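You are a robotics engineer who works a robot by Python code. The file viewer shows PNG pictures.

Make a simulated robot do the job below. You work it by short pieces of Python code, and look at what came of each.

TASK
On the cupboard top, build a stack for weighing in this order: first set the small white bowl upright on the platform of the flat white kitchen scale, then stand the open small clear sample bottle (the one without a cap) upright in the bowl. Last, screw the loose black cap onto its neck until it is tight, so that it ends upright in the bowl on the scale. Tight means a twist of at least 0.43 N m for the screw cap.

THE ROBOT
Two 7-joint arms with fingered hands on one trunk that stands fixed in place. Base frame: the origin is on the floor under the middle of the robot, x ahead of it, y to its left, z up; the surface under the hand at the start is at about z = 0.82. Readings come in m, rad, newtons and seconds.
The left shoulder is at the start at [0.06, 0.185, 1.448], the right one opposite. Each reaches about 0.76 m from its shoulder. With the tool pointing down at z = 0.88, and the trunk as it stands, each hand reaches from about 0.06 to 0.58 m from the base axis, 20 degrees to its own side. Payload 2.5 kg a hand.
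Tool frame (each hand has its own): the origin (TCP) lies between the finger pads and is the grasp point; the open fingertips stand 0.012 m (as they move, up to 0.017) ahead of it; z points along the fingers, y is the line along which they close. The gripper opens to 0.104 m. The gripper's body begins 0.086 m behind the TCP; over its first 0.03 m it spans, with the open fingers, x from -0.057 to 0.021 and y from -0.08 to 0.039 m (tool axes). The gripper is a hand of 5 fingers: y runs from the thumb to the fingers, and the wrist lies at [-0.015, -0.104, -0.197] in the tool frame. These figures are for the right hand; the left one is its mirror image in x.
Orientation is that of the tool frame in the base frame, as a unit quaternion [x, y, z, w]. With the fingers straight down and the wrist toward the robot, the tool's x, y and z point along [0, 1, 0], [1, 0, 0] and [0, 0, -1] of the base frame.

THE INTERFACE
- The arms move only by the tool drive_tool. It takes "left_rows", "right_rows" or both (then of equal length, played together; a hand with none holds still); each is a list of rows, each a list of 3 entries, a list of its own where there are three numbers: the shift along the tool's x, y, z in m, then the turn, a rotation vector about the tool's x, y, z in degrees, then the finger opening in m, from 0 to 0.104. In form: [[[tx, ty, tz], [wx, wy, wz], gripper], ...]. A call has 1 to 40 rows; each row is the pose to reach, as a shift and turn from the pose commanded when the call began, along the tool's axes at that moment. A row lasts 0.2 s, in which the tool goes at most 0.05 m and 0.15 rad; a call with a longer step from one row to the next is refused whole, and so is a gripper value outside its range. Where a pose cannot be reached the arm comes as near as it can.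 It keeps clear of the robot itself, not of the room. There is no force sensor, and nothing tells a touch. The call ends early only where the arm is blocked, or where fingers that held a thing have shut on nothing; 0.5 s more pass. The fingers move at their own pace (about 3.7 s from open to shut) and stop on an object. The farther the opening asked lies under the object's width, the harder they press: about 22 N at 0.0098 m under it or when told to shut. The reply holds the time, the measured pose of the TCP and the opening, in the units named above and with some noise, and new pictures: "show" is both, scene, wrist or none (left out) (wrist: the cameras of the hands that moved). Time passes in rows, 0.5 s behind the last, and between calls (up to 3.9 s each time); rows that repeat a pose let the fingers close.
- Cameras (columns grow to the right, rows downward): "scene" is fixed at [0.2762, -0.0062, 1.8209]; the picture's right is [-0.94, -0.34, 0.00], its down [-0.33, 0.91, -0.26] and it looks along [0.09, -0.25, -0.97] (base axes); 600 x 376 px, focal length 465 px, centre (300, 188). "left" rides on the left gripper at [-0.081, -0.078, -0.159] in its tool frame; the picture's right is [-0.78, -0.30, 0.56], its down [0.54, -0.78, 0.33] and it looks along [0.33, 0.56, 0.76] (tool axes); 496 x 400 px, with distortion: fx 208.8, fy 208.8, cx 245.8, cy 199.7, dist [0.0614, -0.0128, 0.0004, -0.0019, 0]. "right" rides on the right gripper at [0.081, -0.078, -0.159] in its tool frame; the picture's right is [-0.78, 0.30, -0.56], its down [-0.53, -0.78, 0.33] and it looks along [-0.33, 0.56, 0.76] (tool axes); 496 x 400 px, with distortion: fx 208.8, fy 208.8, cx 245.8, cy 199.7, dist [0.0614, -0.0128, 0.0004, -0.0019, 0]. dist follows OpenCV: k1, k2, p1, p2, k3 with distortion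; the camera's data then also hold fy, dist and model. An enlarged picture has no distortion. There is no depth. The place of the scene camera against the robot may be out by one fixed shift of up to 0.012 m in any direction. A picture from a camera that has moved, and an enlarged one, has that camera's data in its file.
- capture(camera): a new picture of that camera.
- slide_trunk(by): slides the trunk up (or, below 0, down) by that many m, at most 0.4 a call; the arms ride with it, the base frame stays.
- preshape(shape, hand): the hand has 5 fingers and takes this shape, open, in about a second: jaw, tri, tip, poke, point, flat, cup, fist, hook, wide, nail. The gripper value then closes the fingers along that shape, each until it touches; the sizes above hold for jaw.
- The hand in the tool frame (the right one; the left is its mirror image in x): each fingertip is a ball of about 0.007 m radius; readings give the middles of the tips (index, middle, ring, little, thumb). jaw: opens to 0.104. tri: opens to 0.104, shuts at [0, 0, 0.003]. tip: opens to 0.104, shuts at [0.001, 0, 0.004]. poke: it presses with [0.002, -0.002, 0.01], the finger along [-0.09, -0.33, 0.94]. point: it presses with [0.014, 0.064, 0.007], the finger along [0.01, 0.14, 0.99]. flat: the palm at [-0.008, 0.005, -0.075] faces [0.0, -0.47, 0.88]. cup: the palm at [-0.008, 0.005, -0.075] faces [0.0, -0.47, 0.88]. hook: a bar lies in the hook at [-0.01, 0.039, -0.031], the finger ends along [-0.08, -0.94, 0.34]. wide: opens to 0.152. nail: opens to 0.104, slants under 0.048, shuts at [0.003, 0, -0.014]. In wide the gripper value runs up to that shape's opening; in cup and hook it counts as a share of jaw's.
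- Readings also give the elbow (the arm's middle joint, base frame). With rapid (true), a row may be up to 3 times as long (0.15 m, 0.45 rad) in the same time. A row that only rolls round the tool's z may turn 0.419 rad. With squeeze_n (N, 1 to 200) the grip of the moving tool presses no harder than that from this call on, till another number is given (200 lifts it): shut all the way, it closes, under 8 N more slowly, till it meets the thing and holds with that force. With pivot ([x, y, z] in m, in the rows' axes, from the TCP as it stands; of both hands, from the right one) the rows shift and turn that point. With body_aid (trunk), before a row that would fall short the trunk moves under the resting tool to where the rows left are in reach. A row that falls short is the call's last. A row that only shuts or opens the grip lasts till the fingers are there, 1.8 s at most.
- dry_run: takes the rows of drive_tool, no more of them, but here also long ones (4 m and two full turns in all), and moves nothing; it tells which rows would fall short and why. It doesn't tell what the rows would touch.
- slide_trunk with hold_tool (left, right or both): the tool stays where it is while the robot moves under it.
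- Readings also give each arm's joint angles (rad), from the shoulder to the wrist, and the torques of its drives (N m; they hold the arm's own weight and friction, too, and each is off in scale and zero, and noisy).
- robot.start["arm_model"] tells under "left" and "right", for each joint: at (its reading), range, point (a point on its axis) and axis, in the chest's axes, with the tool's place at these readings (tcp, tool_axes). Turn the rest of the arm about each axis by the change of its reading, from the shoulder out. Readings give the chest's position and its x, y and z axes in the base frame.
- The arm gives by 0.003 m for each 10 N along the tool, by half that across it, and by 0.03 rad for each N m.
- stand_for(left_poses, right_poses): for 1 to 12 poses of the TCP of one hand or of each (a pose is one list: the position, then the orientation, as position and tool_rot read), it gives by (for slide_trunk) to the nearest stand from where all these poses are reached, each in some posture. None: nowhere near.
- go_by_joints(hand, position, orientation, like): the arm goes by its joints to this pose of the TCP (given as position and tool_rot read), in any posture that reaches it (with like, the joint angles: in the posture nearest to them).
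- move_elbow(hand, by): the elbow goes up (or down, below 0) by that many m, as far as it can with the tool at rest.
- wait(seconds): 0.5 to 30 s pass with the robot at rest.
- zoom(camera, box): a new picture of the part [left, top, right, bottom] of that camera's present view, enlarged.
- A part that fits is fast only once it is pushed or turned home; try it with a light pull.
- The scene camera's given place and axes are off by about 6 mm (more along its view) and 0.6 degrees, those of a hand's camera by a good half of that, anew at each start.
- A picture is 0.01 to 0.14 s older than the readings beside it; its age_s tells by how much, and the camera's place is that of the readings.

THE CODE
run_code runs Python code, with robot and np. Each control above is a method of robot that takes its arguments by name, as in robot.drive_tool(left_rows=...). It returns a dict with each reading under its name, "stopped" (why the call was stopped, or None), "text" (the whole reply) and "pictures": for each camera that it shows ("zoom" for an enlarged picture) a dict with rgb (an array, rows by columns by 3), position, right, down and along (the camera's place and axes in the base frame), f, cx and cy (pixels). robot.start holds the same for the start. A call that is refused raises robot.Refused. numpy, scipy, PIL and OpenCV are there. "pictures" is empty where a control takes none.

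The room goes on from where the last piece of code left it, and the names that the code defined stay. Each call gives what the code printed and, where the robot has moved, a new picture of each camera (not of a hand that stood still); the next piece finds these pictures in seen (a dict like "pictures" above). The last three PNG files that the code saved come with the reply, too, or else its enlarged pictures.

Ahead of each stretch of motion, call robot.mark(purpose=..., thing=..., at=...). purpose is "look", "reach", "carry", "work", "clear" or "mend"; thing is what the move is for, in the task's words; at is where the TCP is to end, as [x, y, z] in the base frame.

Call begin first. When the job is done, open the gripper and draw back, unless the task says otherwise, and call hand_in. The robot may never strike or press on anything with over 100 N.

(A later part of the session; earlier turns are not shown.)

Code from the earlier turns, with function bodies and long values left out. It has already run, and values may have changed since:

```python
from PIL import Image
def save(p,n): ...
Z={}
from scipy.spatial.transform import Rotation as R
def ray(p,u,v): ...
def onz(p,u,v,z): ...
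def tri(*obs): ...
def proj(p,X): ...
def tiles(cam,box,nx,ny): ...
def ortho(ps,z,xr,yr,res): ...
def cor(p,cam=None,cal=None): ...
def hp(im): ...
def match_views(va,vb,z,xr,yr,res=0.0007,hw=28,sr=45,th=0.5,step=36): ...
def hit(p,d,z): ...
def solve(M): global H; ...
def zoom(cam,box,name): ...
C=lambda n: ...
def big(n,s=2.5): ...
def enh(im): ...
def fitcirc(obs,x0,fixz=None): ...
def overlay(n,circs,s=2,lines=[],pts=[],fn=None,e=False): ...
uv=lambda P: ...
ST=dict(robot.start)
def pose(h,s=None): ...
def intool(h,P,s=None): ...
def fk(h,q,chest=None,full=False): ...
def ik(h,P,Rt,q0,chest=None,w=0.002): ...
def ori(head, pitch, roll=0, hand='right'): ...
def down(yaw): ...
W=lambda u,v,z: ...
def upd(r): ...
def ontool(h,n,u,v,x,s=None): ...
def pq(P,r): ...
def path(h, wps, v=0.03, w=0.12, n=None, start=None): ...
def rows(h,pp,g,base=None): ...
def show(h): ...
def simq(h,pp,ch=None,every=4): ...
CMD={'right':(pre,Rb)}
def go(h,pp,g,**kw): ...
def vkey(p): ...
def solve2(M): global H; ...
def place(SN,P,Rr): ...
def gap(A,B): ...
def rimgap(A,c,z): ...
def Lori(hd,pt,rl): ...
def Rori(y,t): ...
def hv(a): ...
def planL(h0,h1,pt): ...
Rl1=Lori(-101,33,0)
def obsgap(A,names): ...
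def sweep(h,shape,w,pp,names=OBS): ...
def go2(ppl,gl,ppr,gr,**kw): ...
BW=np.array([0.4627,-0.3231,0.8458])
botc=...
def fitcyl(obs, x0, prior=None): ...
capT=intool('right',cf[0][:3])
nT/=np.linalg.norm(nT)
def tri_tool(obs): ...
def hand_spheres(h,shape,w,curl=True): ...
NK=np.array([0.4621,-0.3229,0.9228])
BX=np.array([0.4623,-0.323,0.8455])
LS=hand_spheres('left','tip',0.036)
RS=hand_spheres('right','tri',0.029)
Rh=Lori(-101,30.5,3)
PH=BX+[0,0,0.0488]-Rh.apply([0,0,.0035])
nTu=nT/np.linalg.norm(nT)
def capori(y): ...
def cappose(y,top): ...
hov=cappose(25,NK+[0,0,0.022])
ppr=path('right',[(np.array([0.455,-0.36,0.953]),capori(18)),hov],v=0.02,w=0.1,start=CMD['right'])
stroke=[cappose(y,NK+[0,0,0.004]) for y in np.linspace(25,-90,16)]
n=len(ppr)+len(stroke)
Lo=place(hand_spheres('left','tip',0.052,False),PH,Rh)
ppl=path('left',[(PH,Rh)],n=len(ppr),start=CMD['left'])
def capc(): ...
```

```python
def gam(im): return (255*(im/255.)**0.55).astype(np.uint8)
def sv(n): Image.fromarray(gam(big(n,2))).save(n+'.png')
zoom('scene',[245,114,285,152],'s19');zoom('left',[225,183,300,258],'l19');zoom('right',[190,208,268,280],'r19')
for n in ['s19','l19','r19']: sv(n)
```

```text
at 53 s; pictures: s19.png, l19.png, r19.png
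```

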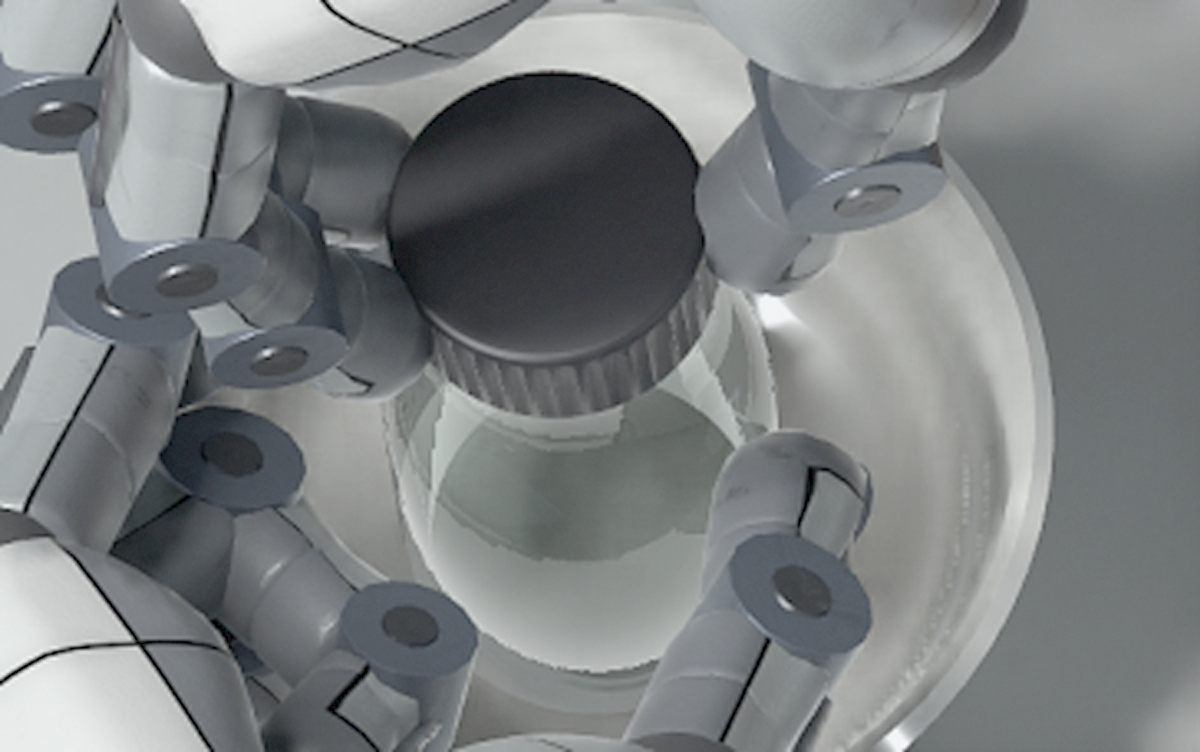

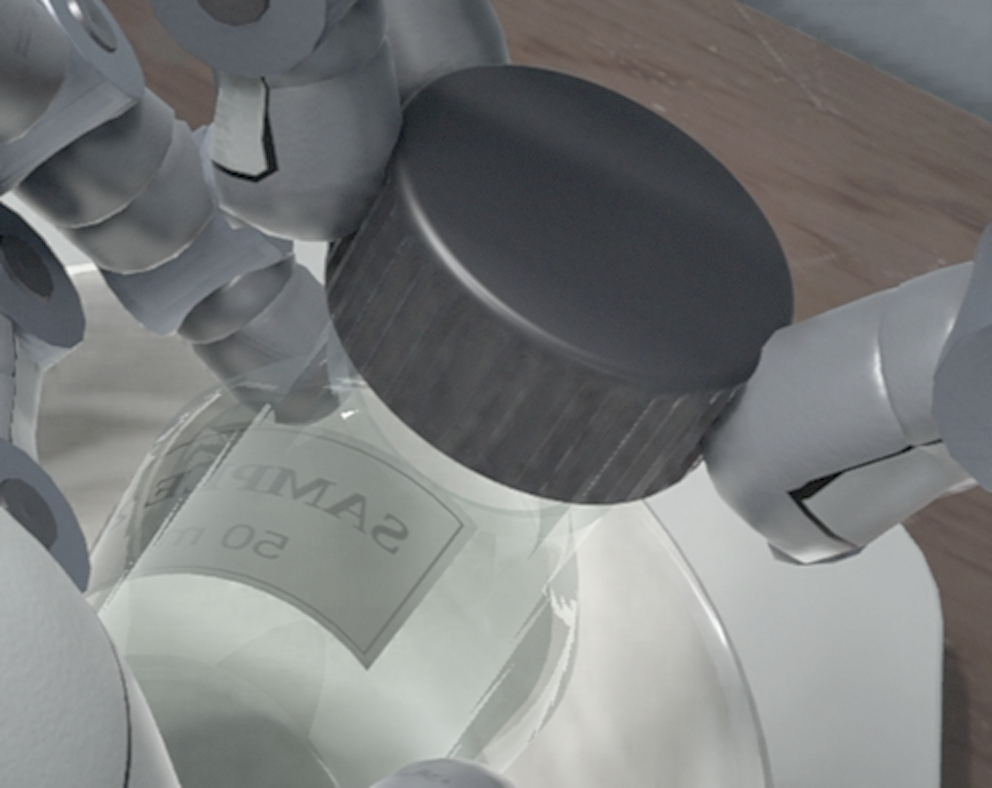

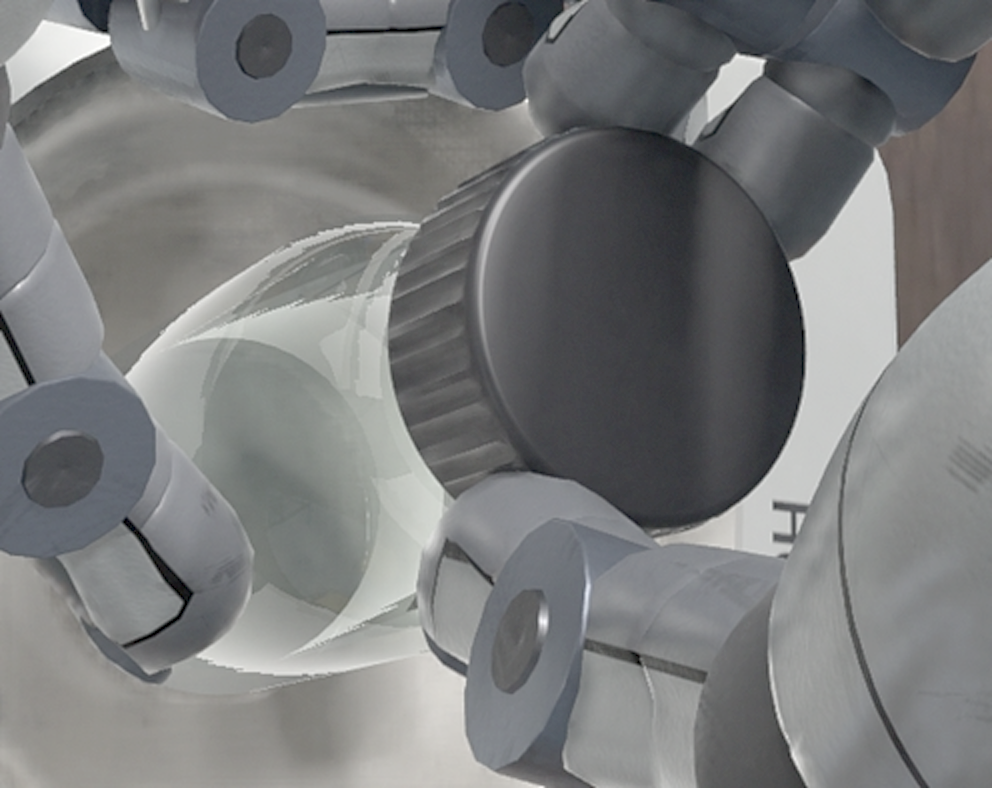

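```python
p,r=pose('right');c0=p+r.apply(capT);print(c0)
def capobs(hc,rt=0.0163,rb=0.0168):
    return {'s':[('s19',2,[(550,71),(470,93),(415,143),(630,92),(685,143)],0.0005,rt),('s19',2,[(440,368),(490,403),(560,416),(630,400),(685,358)],hc,rb)],
 'l':[('l19',2,[(420,88),(500,65),(600,85),(700,145),(770,225),(793,300)],0.0005,rt),('l19',2,[(327,280),(345,352),(410,428),(500,484),(600,504),(680,480)],hc,rb)],
 'r':[('r19',2,[(610,127),(690,148),(765,218),(802,320),(797,420),(755,490),(700,521)],0.0005,rt),('r19',2,[(440,205),(402,265),(388,345),(402,420),(445,490)],hc,rb)]}
for hc in [0.011,0.012]:
    ob=capobs(hc)
    for k in ob: print(hc,k,fitcyl(ob[k],[*c0,0,0],prior=np.array([0,0,.5,0,0])))
    print('all',fitcyl(ob['s']+ob['l']+ob['r'],[*c0,0,0]))
print('shoulder s',onz(C('s19'),581/2,395/2,0.899),'base s',onz(C('s19'),600/2,535/2,0.847))
print('label corner before/after',onz(C('l17'),499/2,483/2,0.888),onz(C('l19'),474/2,525/2,0.888),onz(C('l17'),445/2,559/2,0.868),onz(C('l19'),367/2,669/2,0.868))
```

```text
[ 0.4619 -0.3221  0.9443]
0.011 s (array([ 0.4622, -0.3215,  0.9444,  0.0068,  0.0814]), np.float64(0.00016272397871724766))
0.011 l (array([ 0.4629, -0.3211,  0.9448, -0.0146,  0.0627]), np.float64(0.000321174079503948))
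0.011 r (array([ 0.4624, -0.3208,  0.9451, -0.1303,  0.0121]), np.float64(0.0004891362247457422))
all (array([ 0.4622, -0.3208,  0.9458, -0.0414,  0.0311]), np.float64(0.000828468194470797))
0.012 s (array([ 0.4627, -0.3218,  0.9443,  0.0631,  0.0676]), np.float64(0.00011528000312625061))
0.012 l (array([ 0.4634, -0.322 ,  0.9447,  0.0041,  0.0305]), np.float64(0.00027383122106302253))
0.012 r (array([ 0.4631, -0.3211,  0.945 , -0.0701, -0.0035]), np.float64(0.0003817572288541809))
all (array([ 0.4625, -0.3211,  0.9461, -0.0033,  0.0001]), np.float64(0.0009420430980560556))
shoulder s [ 0.4618 -0.3208  0.899 ] base s [ 0.4644 -0.3237  0.847 ]
label corner before/after [ 0.4665 -0.3431  0.888 ] [ 0.4688 -0.3446  0.888 ] [ 0.4639 -0.3388  0.868 ] [ 0.4662 -0.3393  0.868 ]
at 53 s; pictures: none, as the robot has not moved
```

```python
BX=np.array([0.4638,-0.3237,0.8455])
robot.mark(purpose='carry',thing='loose black cap',at=[0.461,-0.324,0.928])
P=CMD['right'][0]+np.array([0.0009,-0.0021,-0.008]);Rr=CMD['right'][1]
go('right',path('right',[(P,Rr)],v=0.006,start=CMD['right']),0.022);show('right');print(P)
zoom('scene',[245,114,285,152],'s20');zoom('left',[225,183,300,258],'l20');zoom('right',[190,208,268,280],'r20')
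cc=[[BX[0],BX[1],0.9365,0.0163],[BX[0],BX[1],0.925,0.0168],[BX[0],BX[1],0.899,0.0205]]
for n in ['s20','l20','r20']:
    Z[n]['rgb']=gam(Z[n]['rgb']);overlay(n,cc)
```

```text
right [ 0.4607 -0.3243  0.9358] z [-0.0215  0.0445 -0.9988] w 0.0285 
 q [0.99, 1.374, -1.098, 1.691, 1.616, -0.857, -0.192] 
 tq [6.92, 3.47, 5.41, 0.76, 0.13, 0.74, -0.05] elbow [0.123, -0.4486, 1.1566] chest [0.0009, 0.0005, 1.188] 
 tips [[0.0096, 0.0226, 0.0035], [-0.0081, 0.0219, 0.003], [-0.0243, -0.0042, -0.0664], [-0.0362, -0.0056, -0.0697], [-0.0001, -0.0185, 0.002]]
[ 0.4605 -0.3247  0.9368]
at 54 s; pictures: scene, right, s20.png, l20.png, r20.png
```

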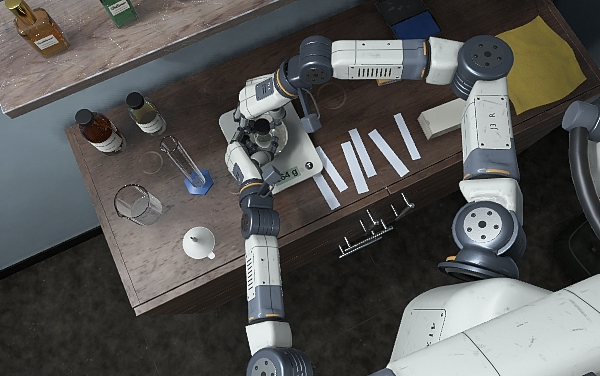

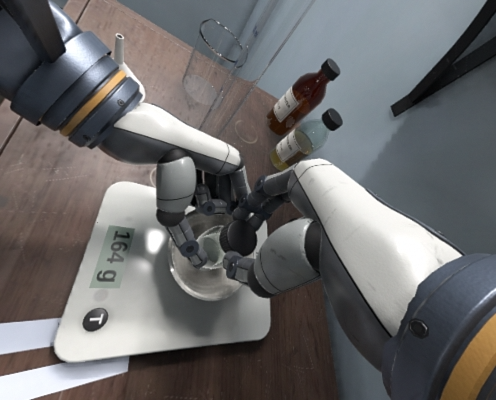

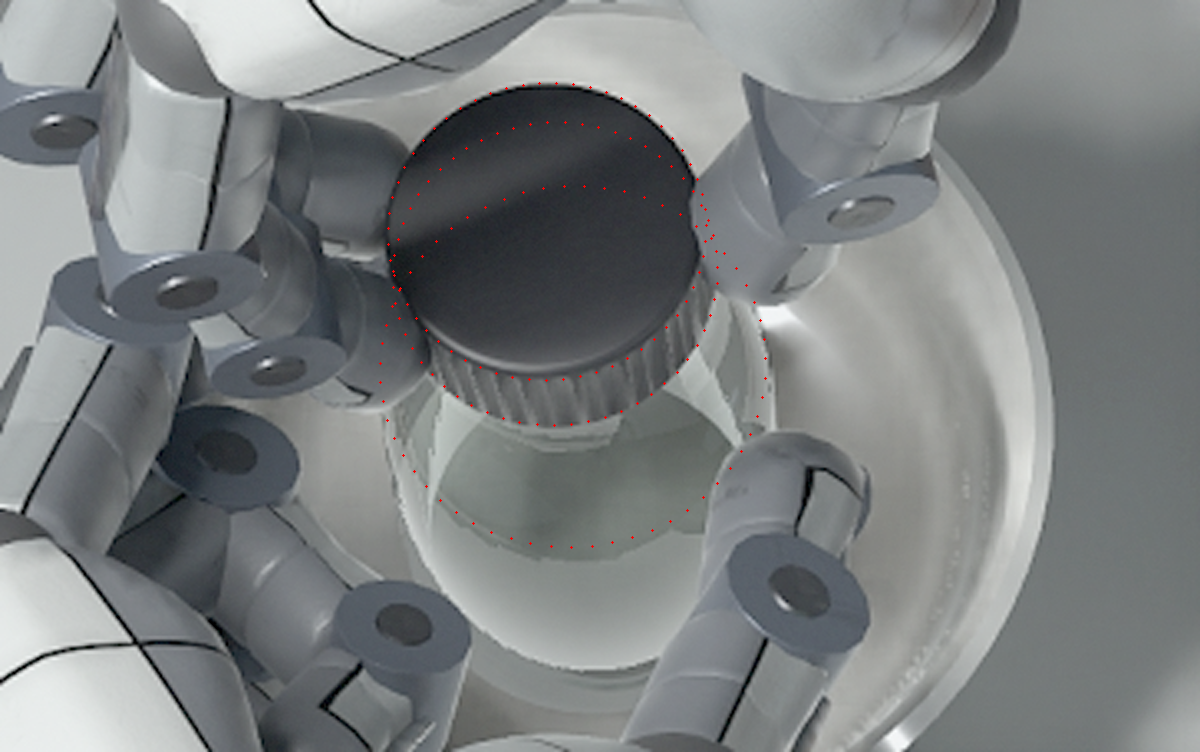

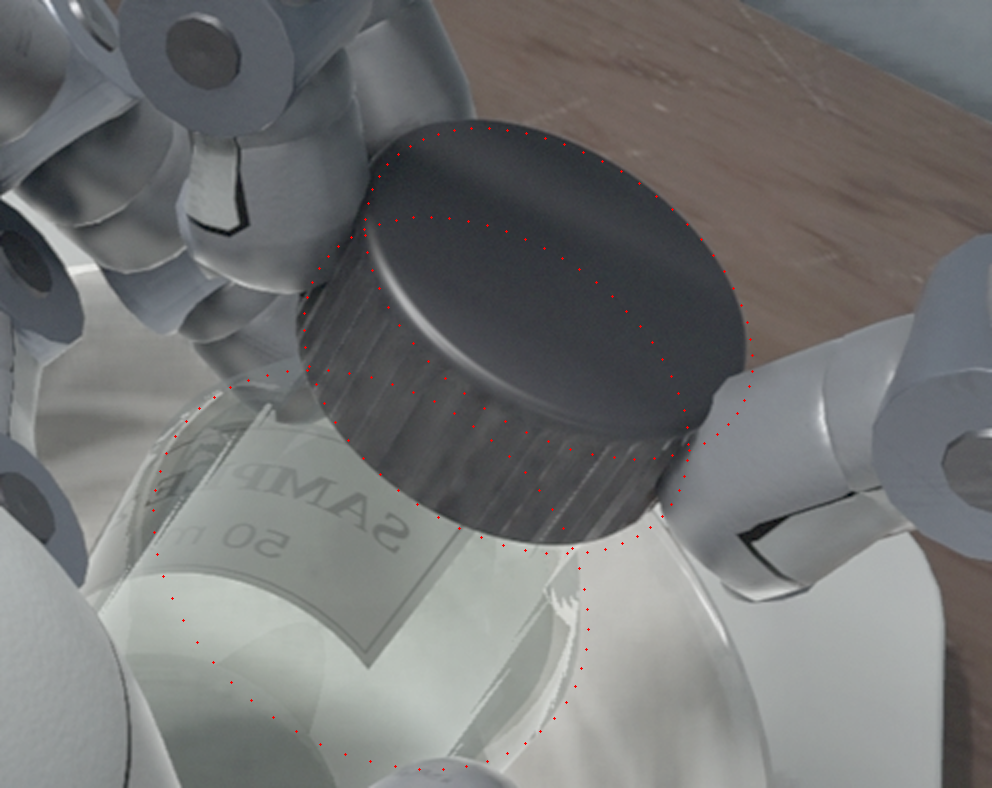

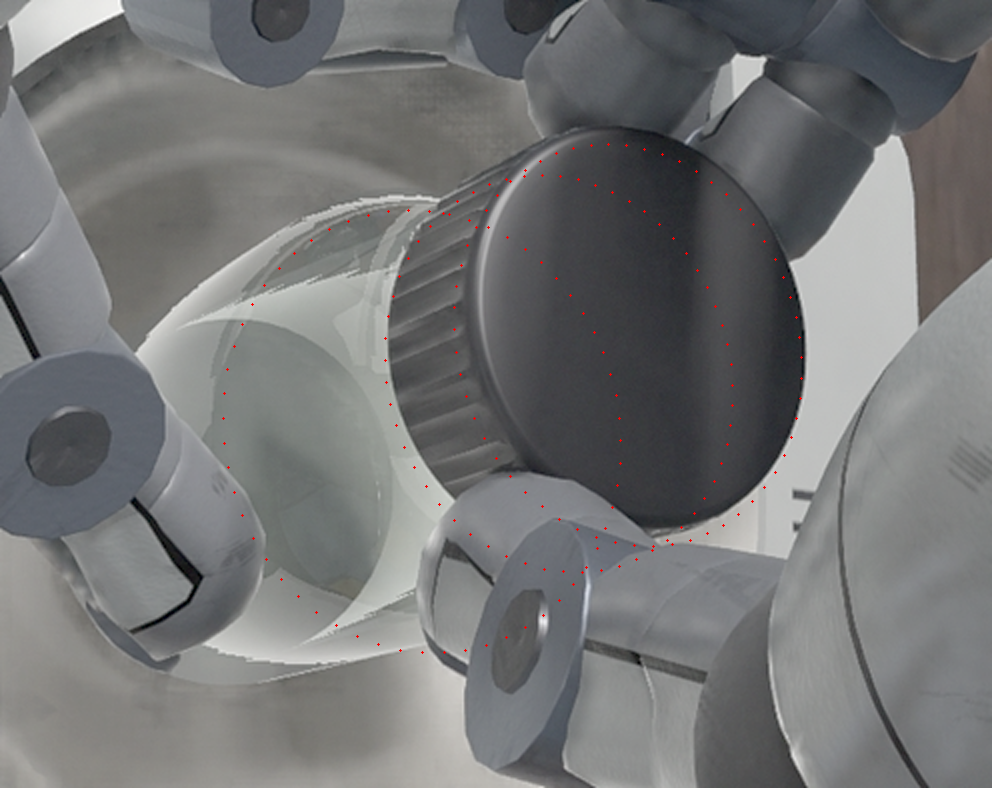

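```python
def look(tag,cc=[]):
    zoom('scene',[235,108,305,190],'s'+tag);zoom('left',[205,175,305,290],'l'+tag);zoom('right',[180,195,280,295],'r'+tag)
    for n in ['s'+tag,'l'+tag,'r'+tag]:
        Z[n]['rgb']=gam(Z[n]['rgb']);overlay(n,cc)
P=CMD['right'][0]+np.array([-0.0004,0,-0.0065])
go('right',path('right',[(P,Rr)],v=0.0025,start=CMD['right']),0.022);show('right');print(P)
look('21')
```

```text
right [ 0.4599 -0.324   0.9294] z [-0.0215  0.0445 -0.9988] w 0.0284 
 q [0.976, 1.375, -1.105, 1.689, 1.614, -0.838, -0.197] 
 tq [7.18, 3.36, 5.37, 0.6, 0.05, 0.7, 0.01] elbow [0.12, -0.4464, 1.1571] chest [0.0009, 0.0005, 1.1879] 
 tips [[0.0096, 0.0226, 0.0035], [-0.0081, 0.0219, 0.003], [-0.0243, -0.0042, -0.0664], [-0.0362, -0.0056, -0.0697], [-0.0001, -0.0185, 0.002]]
[ 0.4601 -0.3247  0.9303]
at 56 s; pictures: scene, right, s21.png, l21.png, r21.png
```

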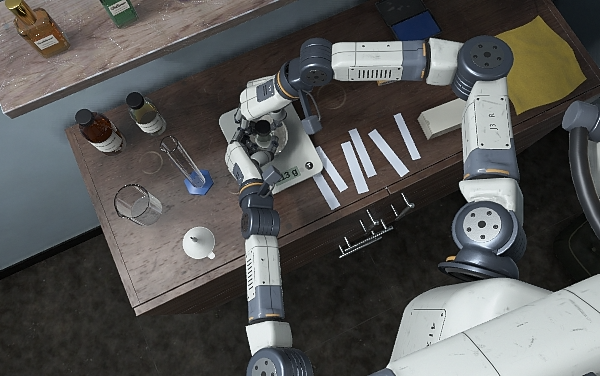

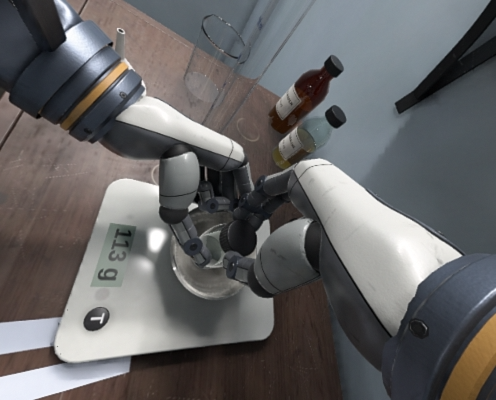

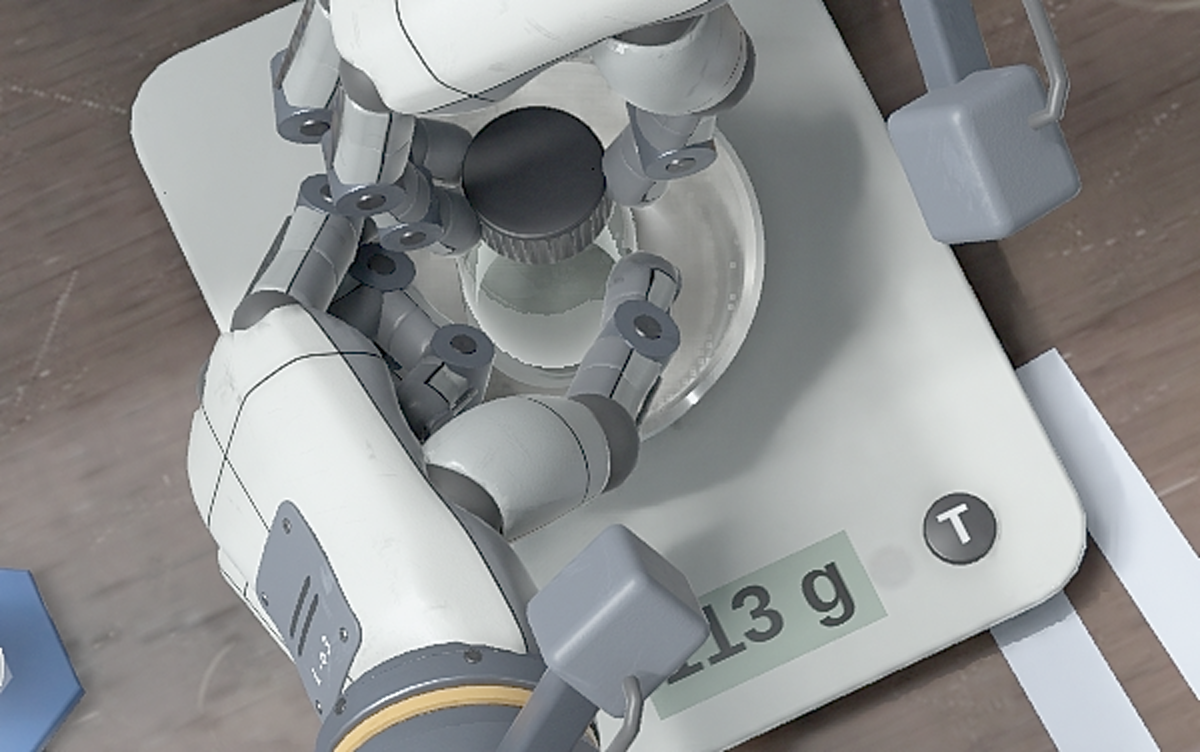

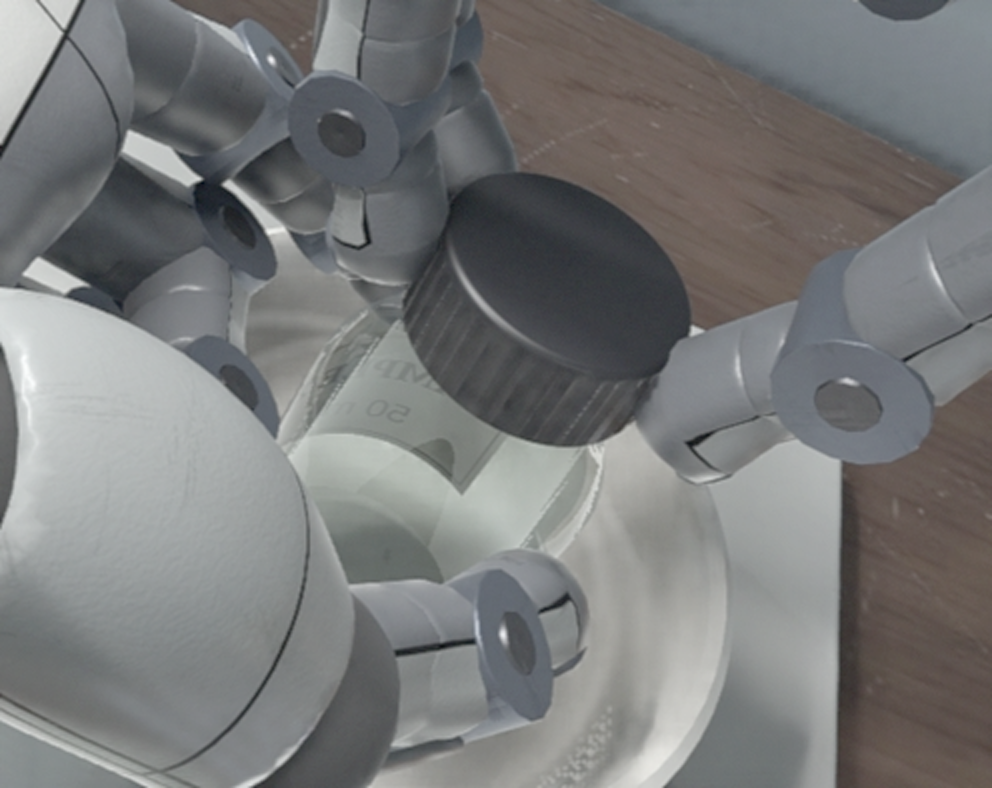

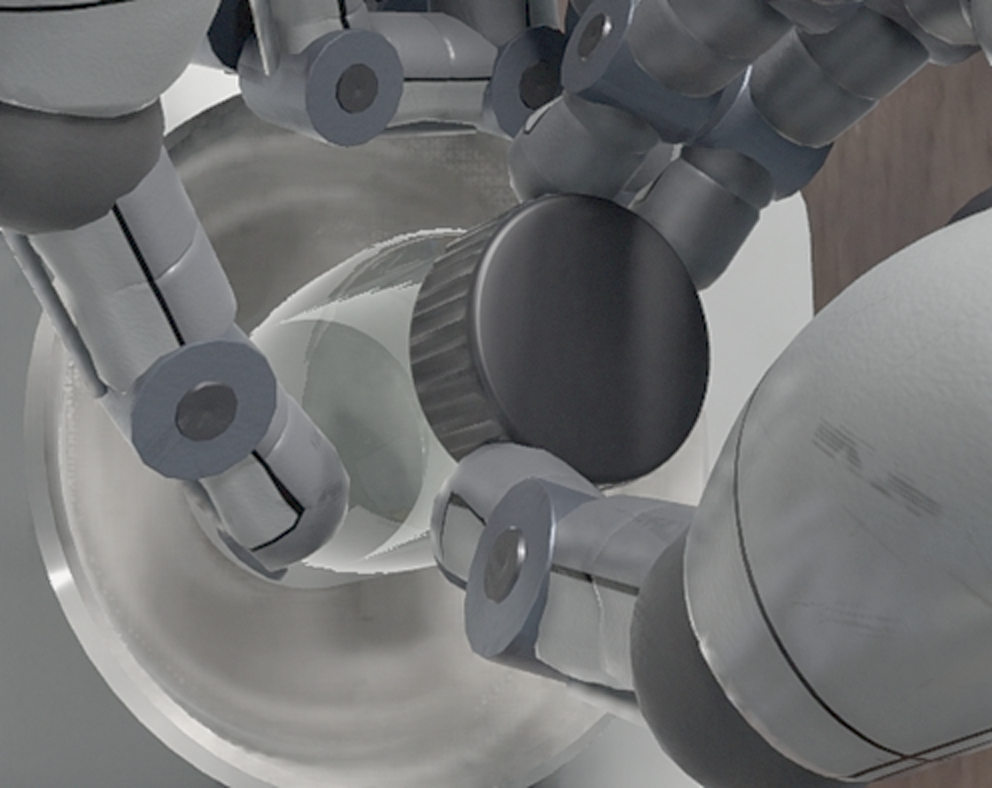

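```python
P=CMD['right'][0]+np.array([0,0,-0.003])
go('right',path('right',[(P,Rr)],v=0.0025,start=CMD['right']),0.022);show('right');show('left');print(P)
look('22')
```

```text
right [ 0.4599 -0.324   0.9282] z [-0.0215  0.0445 -0.9988] w 0.0285 
 q [0.969, 1.377, -1.107, 1.691, 1.613, -0.826, -0.199] 
 tq [6.02, 3.45, 4.43, 0.26, -0.07, 0.44, -0.01] elbow [0.12, -0.4464, 1.1571] chest [0.0009, 0.0005, 1.188] 
 tips [[0.0096, 0.0226, 0.0035], [-0.0081, 0.0219, 0.003], [-0.0243, -0.0042, -0.0664], [-0.0362, -0.0056, -0.0697], [-0.0001, -0.0185, 0.002]]
left [ 0.462  -0.3205  0.8961] z [-0.1426 -0.8481 -0.5103] w 0.0351 
 q [0.944, -0.257, -1.454, 0.855, -2.677, 0.223, -1.461] 
 tq [9.69, -4.68, 2.87, 2.78, -0.19, -1.32, -0.03] elbow [0.268, 0.0985, 1.038] chest [0.0009, 0.0005, 1.188] 
 tips [[-0.0002, 0.0241, 0.0036], [0.0091, -0.003, -0.0588], [0.0243, -0.0044, -0.0647], [0.037, -0.0051, -0.0702], [-0.0007, -0.0258, 0.0031]]
[ 0.4601 -0.3247  0.9273]
at 57 s; pictures: scene, s22.png, l22.png, r22.png
```

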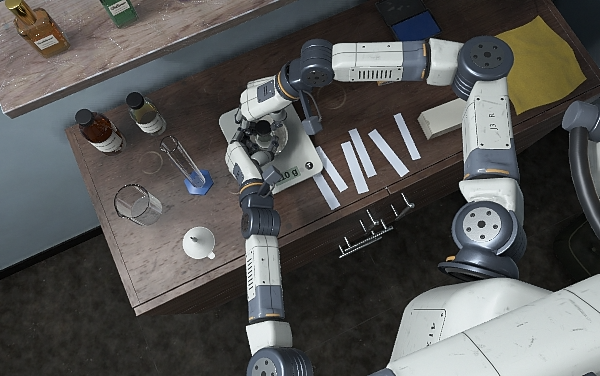

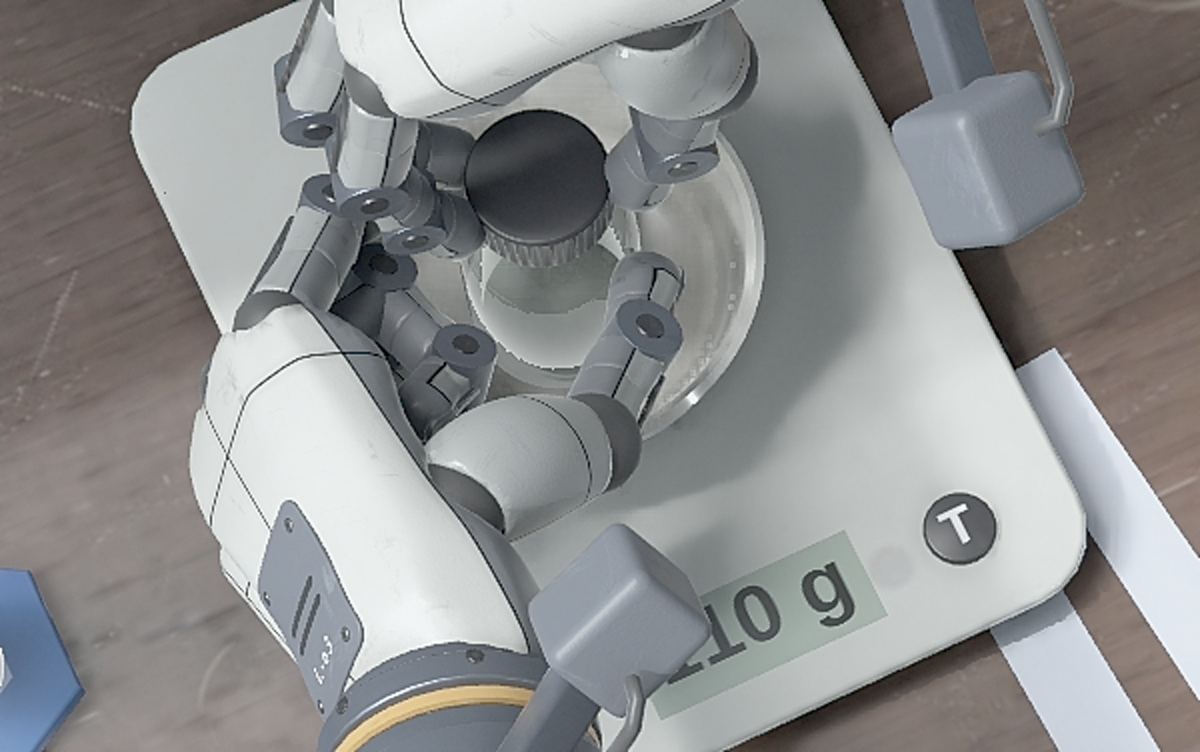

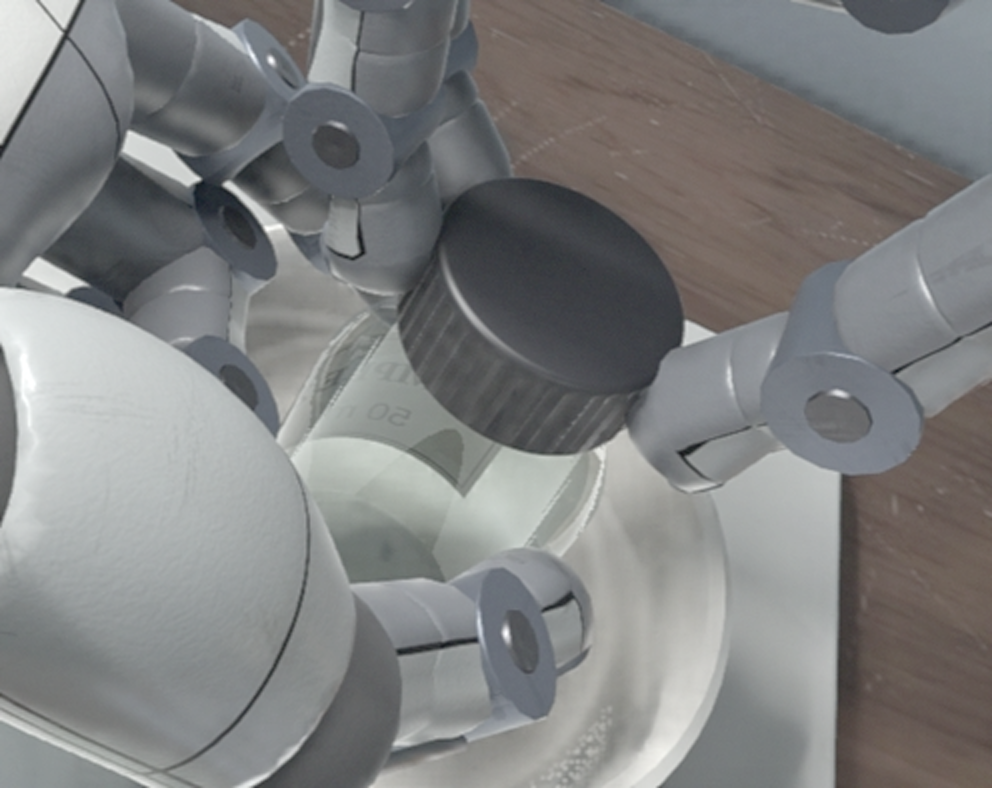

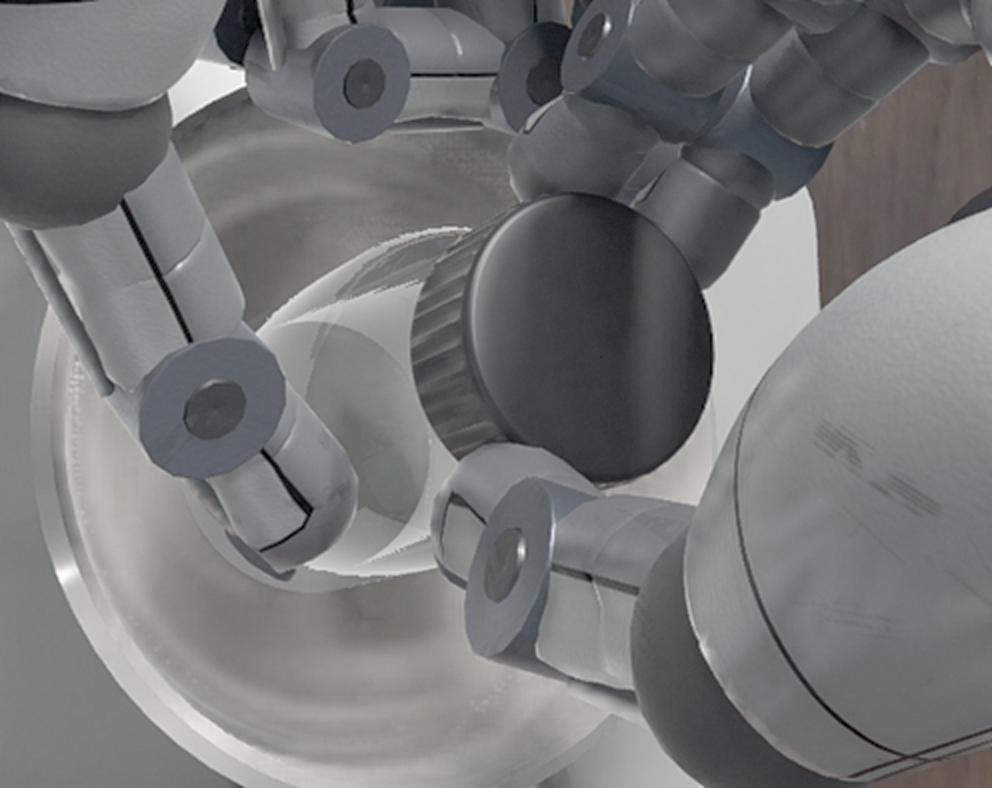

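```python
AX=np.array([0.4629,-0.324,0])
def turn(start,deg,dz=0,n=None,ax=None):
    ax=AX if ax is None else ax;P0_,R0=start;n=n or int(np.ceil(abs(deg)/8))+1
    k=np.minimum(np.minimum(np.arange(1,n+1),np.arange(n,0,-1))/2,1);t=np.cumsum(k)/k.sum();out=[]
    for a in t:
        Q=R.from_euler('z',deg*a,degrees=True);out.append((ax+Q.apply(P0_-ax)+[0,0,dz*a],Q*R0))
    return out
def sub(A,names): k=[i for i,n in enumerate(A[1]) if n in names];return A[0][k],[A[1][i] for i in k]
def yaw(Rr): y=Rr.apply([0,1,0]);return float(np.degrees(np.arctan2(y[1],y[0])))
L=place(LS,*pose('left'))
for p in turn(CMD['right'],-100,-0.002): print(round(yaw(p[1])),gap(place(RS,*p),L),gap(place(RS,*p),sub(L,['cam','brk','flange'])))
robot.mark(purpose='work',thing='black screw cap',at=[0.4625,-0.321,0.926])
ppr=turn(CMD['right'],-60,-0.0013,n=10)
ppl=path('left',[(CMD['left'][0]+[0,0,-0.001],Rh)],n=len(ppr),start=CMD['left'])
go2(ppl,0.024,ppr,0.022);show('right');show('left');print(CMD['right'][0],yaw(CMD['right'][1]),yaw(pose('right')[1]))
look('23')
```

```text
21 (np.float64(0.00646538538340812), 'index', 'index') (np.float64(0.06106750876927443), 'cam', 'cam')
13 (np.float64(0.007204657222270079), 'index', 'index') (np.float64(0.047687889588460444), 'cam', 'cam')
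6 (np.float64(0.008320688090830862), 'index', 'index') (np.float64(0.03526715865908496), 'cam', 'cam')
-2 (np.float64(0.007284167214170762), 'index', 'index') (np.float64(0.024643155065165335), 'cam', 'cam')
-10 (np.float64(0.006604702608772727), 'index', 'index') (np.float64(0.01706510867481673), 'cam', 'cam')
-17 (np.float64(0.006296819935640893), 'index', 'index') (np.float64(0.013986523146233127), 'cam', 'cam')
-25 (np.float64(0.006626796316568727), 'index', 'index') (np.float64(0.01620478869337121), 'cam', 'cam')
-33 (np.float64(0.0073373491938889465), 'index', 'index') (np.float64(0.023102544481637014), 'cam', 'cam')
-40 (np.float64(0.0076594394953424134), 'thumb', 'thumb') (np.float64(0.030632067156947617), 'flange', 'cam')
-48 (np.float64(0.007849889151584785), 'thumb', 'thumb') (np.float64(0.020330593707690827), 'flange', 'cam')
-56 (np.float64(0.008757814354494391), 'thumb', 'thumb') (np.float64(0.011770050643823787), 'flange', 'cam')
-63 (np.float64(0.0057016312073897395), 'flange', 'cam') (np.float64(0.0057016312073897395), 'flange', 'cam')
-71 (np.float64(0.002850271732716774), 'flange', 'cam') (np.float64(0.002850271732716774), 'flange', 'cam')
-75 (np.float64(0.0027805214921926523), 'flange', 'cam') (np.float64(0.0027805214921926523), 'flange', 'cam')
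right [ 0.4597 -0.321   0.9262] z [ 0.0324  0.0416 -0.9986] w 0.0293 
 q [0.944, 1.241, -1.091, 1.99, 0.719, -1.356, 1.414] 
 tq [6.18, 3.8, 3.93, 0.85, -0.72, 0.03, 0.04] elbow [0.1494, -0.4354, 1.1337] chest [0.0007, 0.0006, 1.188] 
 tips [[0.0096, 0.0226, 0.0035], [-0.0088, 0.0215, 0.0027], [-0.0243, -0.0042, -0.0664], [-0.0362, -0.0056, -0.0697], [-0.0001, -0.0185, 0.002]]
left [ 0.4626 -0.3195  0.895 ] z [-0.1397 -0.8481 -0.511 ] w 0.0349 
 q [0.944, -0.257, -1.454, 0.85, -2.677, 0.216, -1.461] 
 tq [8.73, -3.72, 2.04, 2.87, -0.17, -0.86, -0.16] elbow [0.268, 0.0985, 1.038] chest [0.0007, 0.0006, 1.188] 
 tips [[-0.0002, 0.0241, 0.0036], [0.0091, -0.003, -0.0588], [0.0243, -0.0044, -0.0647], [0.037, -0.0051, -0.0702], [-0.0016, -0.0257, 0.0035]]
[ 0.4609 -0.322   0.926 ] -34.99768111658776 -35.079496315879105
at 59 s; pictures: scene, right, s23.png, l23.png, r23.png
```

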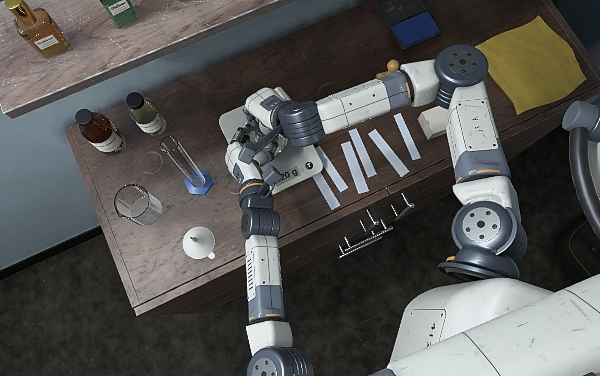

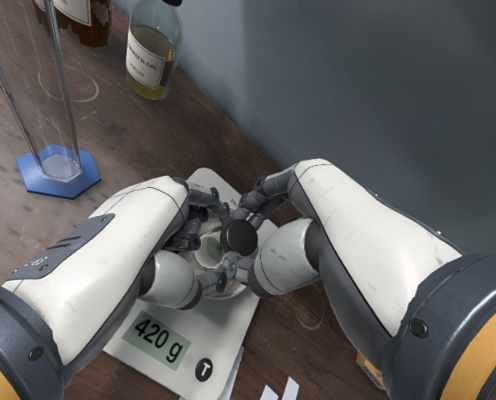

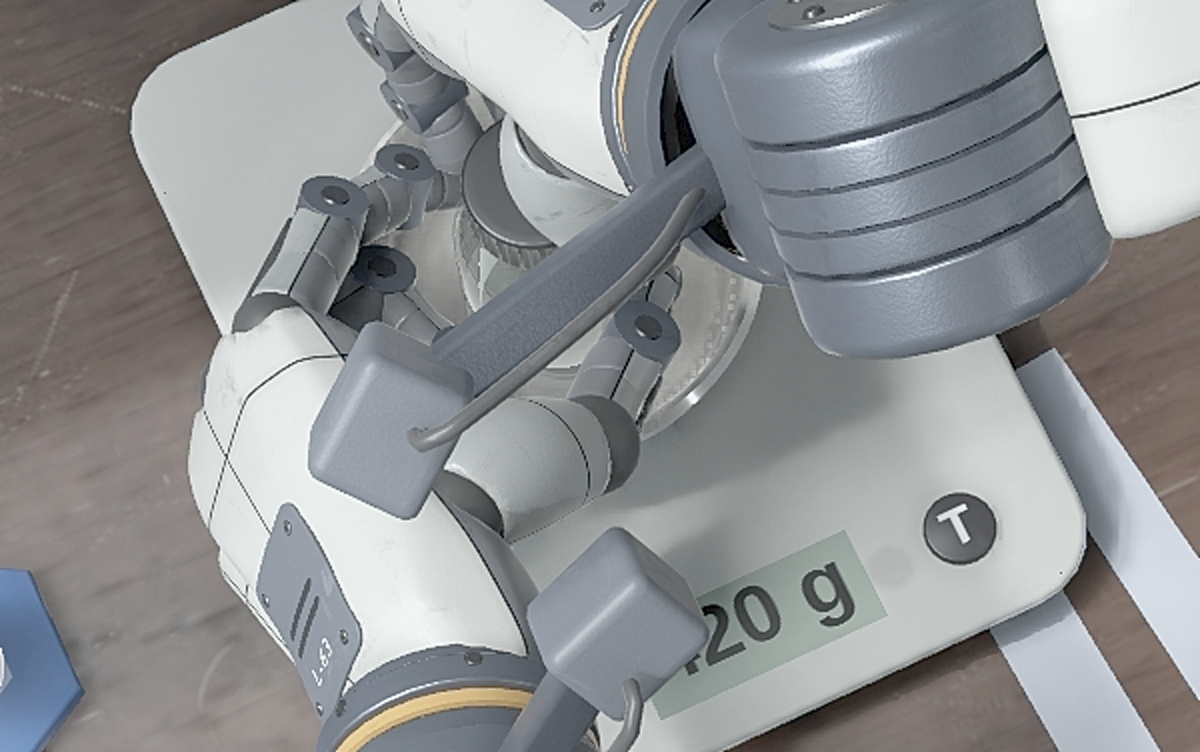

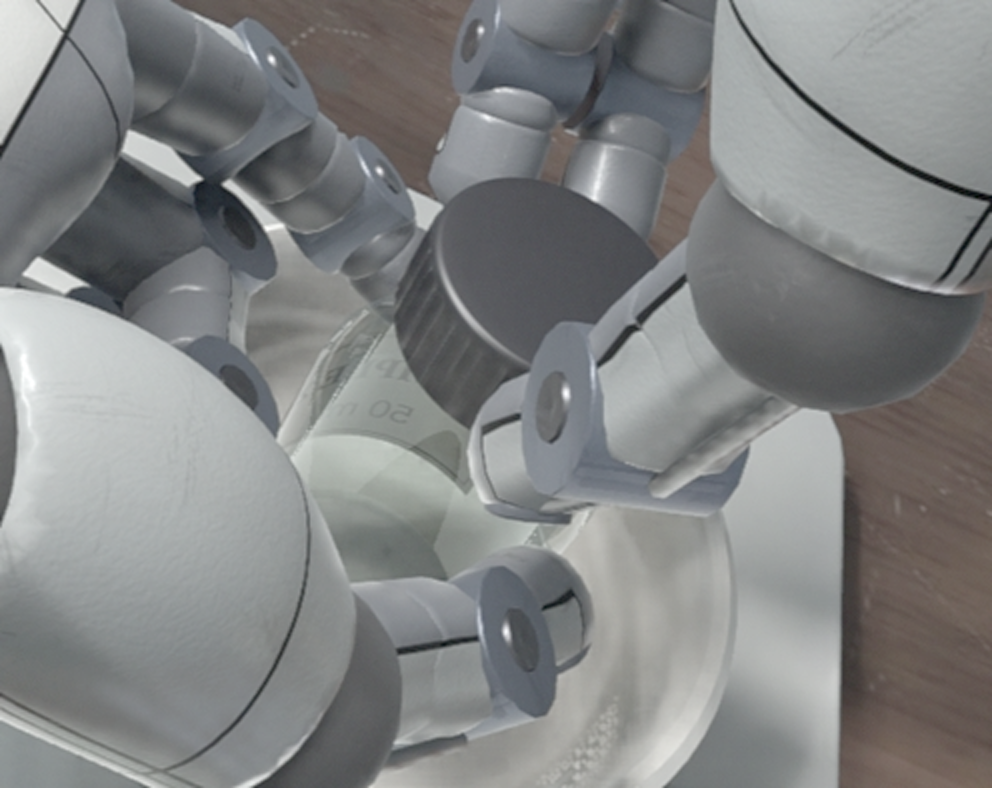

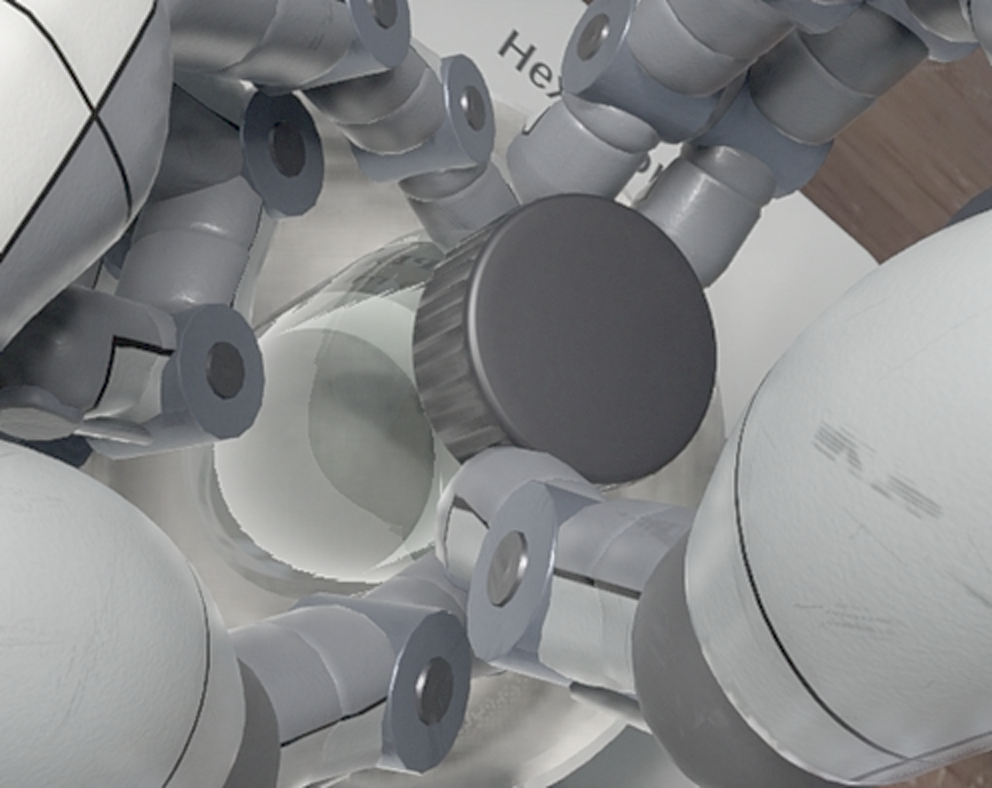

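```python
def housing_gap(q,L):
    P,T,pts,axs=fk('right',q,None,True);S=sub(L,['cam','brk','flange'])[0]
    d=S[:,:3]-pts[5];al=d@axs[5];rad=np.linalg.norm(d-np.outer(al,axs[5]),axis=1)
    g1=(np.hypot(np.maximum(np.abs(al)-0.045,0),np.maximum(rad-0.037,0))-S[:,3]).min()
    f=np.linspace(pts[3],pts[5],20);g2=(np.linalg.norm(S[:,None,:3]-f[None],axis=2)-S[:,3:4]-0.04).min();return round(g1,4),round(g2,4)
q=np.array(ST['right_joint angles']);L=place(LS,*pose('left'))
P,T,pts,axs=fk('right',q,None,True);e1=np.cross(axs[5],[0,0,1]);e1/=np.linalg.norm(e1);e2=np.cross(axs[5],e1);t=np.linspace(0,6.29,40)
zoom('scene',[235,80,365,200],'s23w');overlay('s23w',[],lines=[pts[5]+s*axs[5]+0.037*(np.outer(np.cos(t),e1)+np.outer(np.sin(t),e2)) for s in [-.045,.045]])
for p in turn(CMD['right'],-45,0):
    q,e=ik('right',*p,q);print(round(yaw(p[1])),housing_gap(q,L),gap(sub(place(RS,*p),['palm','thumb','index','mid']),L),np.round(q,2))
```

```text
-39 (np.float64(0.0297), np.float64(0.0466)) (np.float64(0.008796437163726783), 'thumb', 'thumb') [ 0.95  1.22 -1.09  1.98  0.71 -1.41  1.47]
-46 (np.float64(0.0189), np.float64(0.0364)) (np.float64(0.008785249610973305), 'thumb', 'thumb') [ 0.96  1.16 -1.09  1.97  0.68 -1.53  1.58]
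-54 (np.float64(0.0096), np.float64(0.0277)) (np.float64(0.00944641954950061), 'thumb', 'thumb') [ 0.97  1.11 -1.09  1.94  0.67 -1.64  1.69]
-61 (np.float64(0.0032), np.float64(0.0213)) (np.float64(0.01067384317994217), 'thumb', 'thumb') [ 0.99  1.05 -1.09  1.9   0.66 -1.74  1.79]
-69 (np.float64(0.0009), np.float64(0.0177)) (np.float64(0.012250308327945074), 'thumb', 'thumb') [ 1.    0.99 -1.08  1.85  0.65 -1.83  1.88]
-76 (np.float64(0.0019), np.float64(0.0174)) (np.float64(0.0114946186430738), 'thumb', 'mid') [ 1.01  0.94 -1.07  1.8   0.65 -1.92  1.97]
-80 (np.float64(0.003), np.float64(0.0174)) (np.float64(0.010645107396193301), 'thumb', 'mid') [ 1.02  0.91 -1.07  1.76  0.65 -1.96  2.02]
at 59 s; pictures: s23w.png
```

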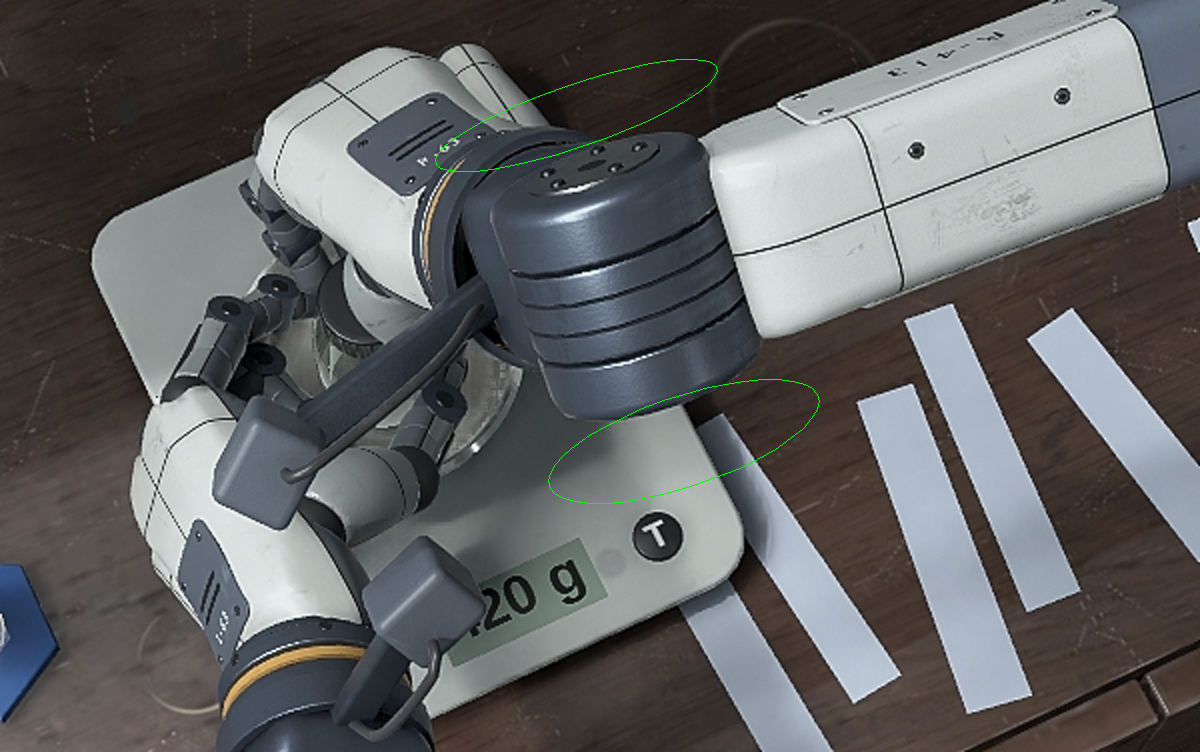

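```python
go('right',turn(CMD['right'],-40,-0.0002),0.022);show('right');show('left');print(CMD['right'][0],yaw(CMD['right'][1]),yaw(pose('right')[1]))
look('24')
```

```text
right [ 0.4614 -0.3207  0.926 ] z [ 0.0482  0.0165 -0.9987] w 0.0292 
 q [1.023, 0.949, -1.098, 1.81, 0.663, -1.899, 1.969] 
 tq [8.25, 2.93, 4.18, 0.65, -0.77, -0.03, 0.1] elbow [0.2139, -0.3943, 1.106] chest [0.0008, 0.0007, 1.188] 
 tips [[0.0095, 0.0206, 0.0044], [-0.009, 0.0204, 0.0038], [-0.0243, -0.0042, -0.0664], [-0.0362, -0.0056, -0.0697], [0.0009, -0.0196, 0.002]]
left [ 0.4626 -0.3193  0.8948] z [-0.1414 -0.8468 -0.5127] w 0.0352 
 q [0.944, -0.255, -1.456, 0.852, -2.676, 0.216, -1.461] 
 tq [8.78, -4.27, 1.63, 2.77, -0.05, -0.95, -0.16] elbow [0.2682, 0.0971, 1.0415] chest [0.0008, 0.0007, 1.188] 
 tips [[-0.0002, 0.0241, 0.0036], [0.0091, -0.003, -0.0588], [0.0243, -0.0044, -0.0647], [0.037, -0.0051, -0.0702], [-0.002, -0.0255, 0.0037]]
[ 0.4627 -0.3211  0.9258] -74.99768111658777 -74.93459340704588
at 61 s; pictures: scene, right, s24.png, l24.png, r24.png
```

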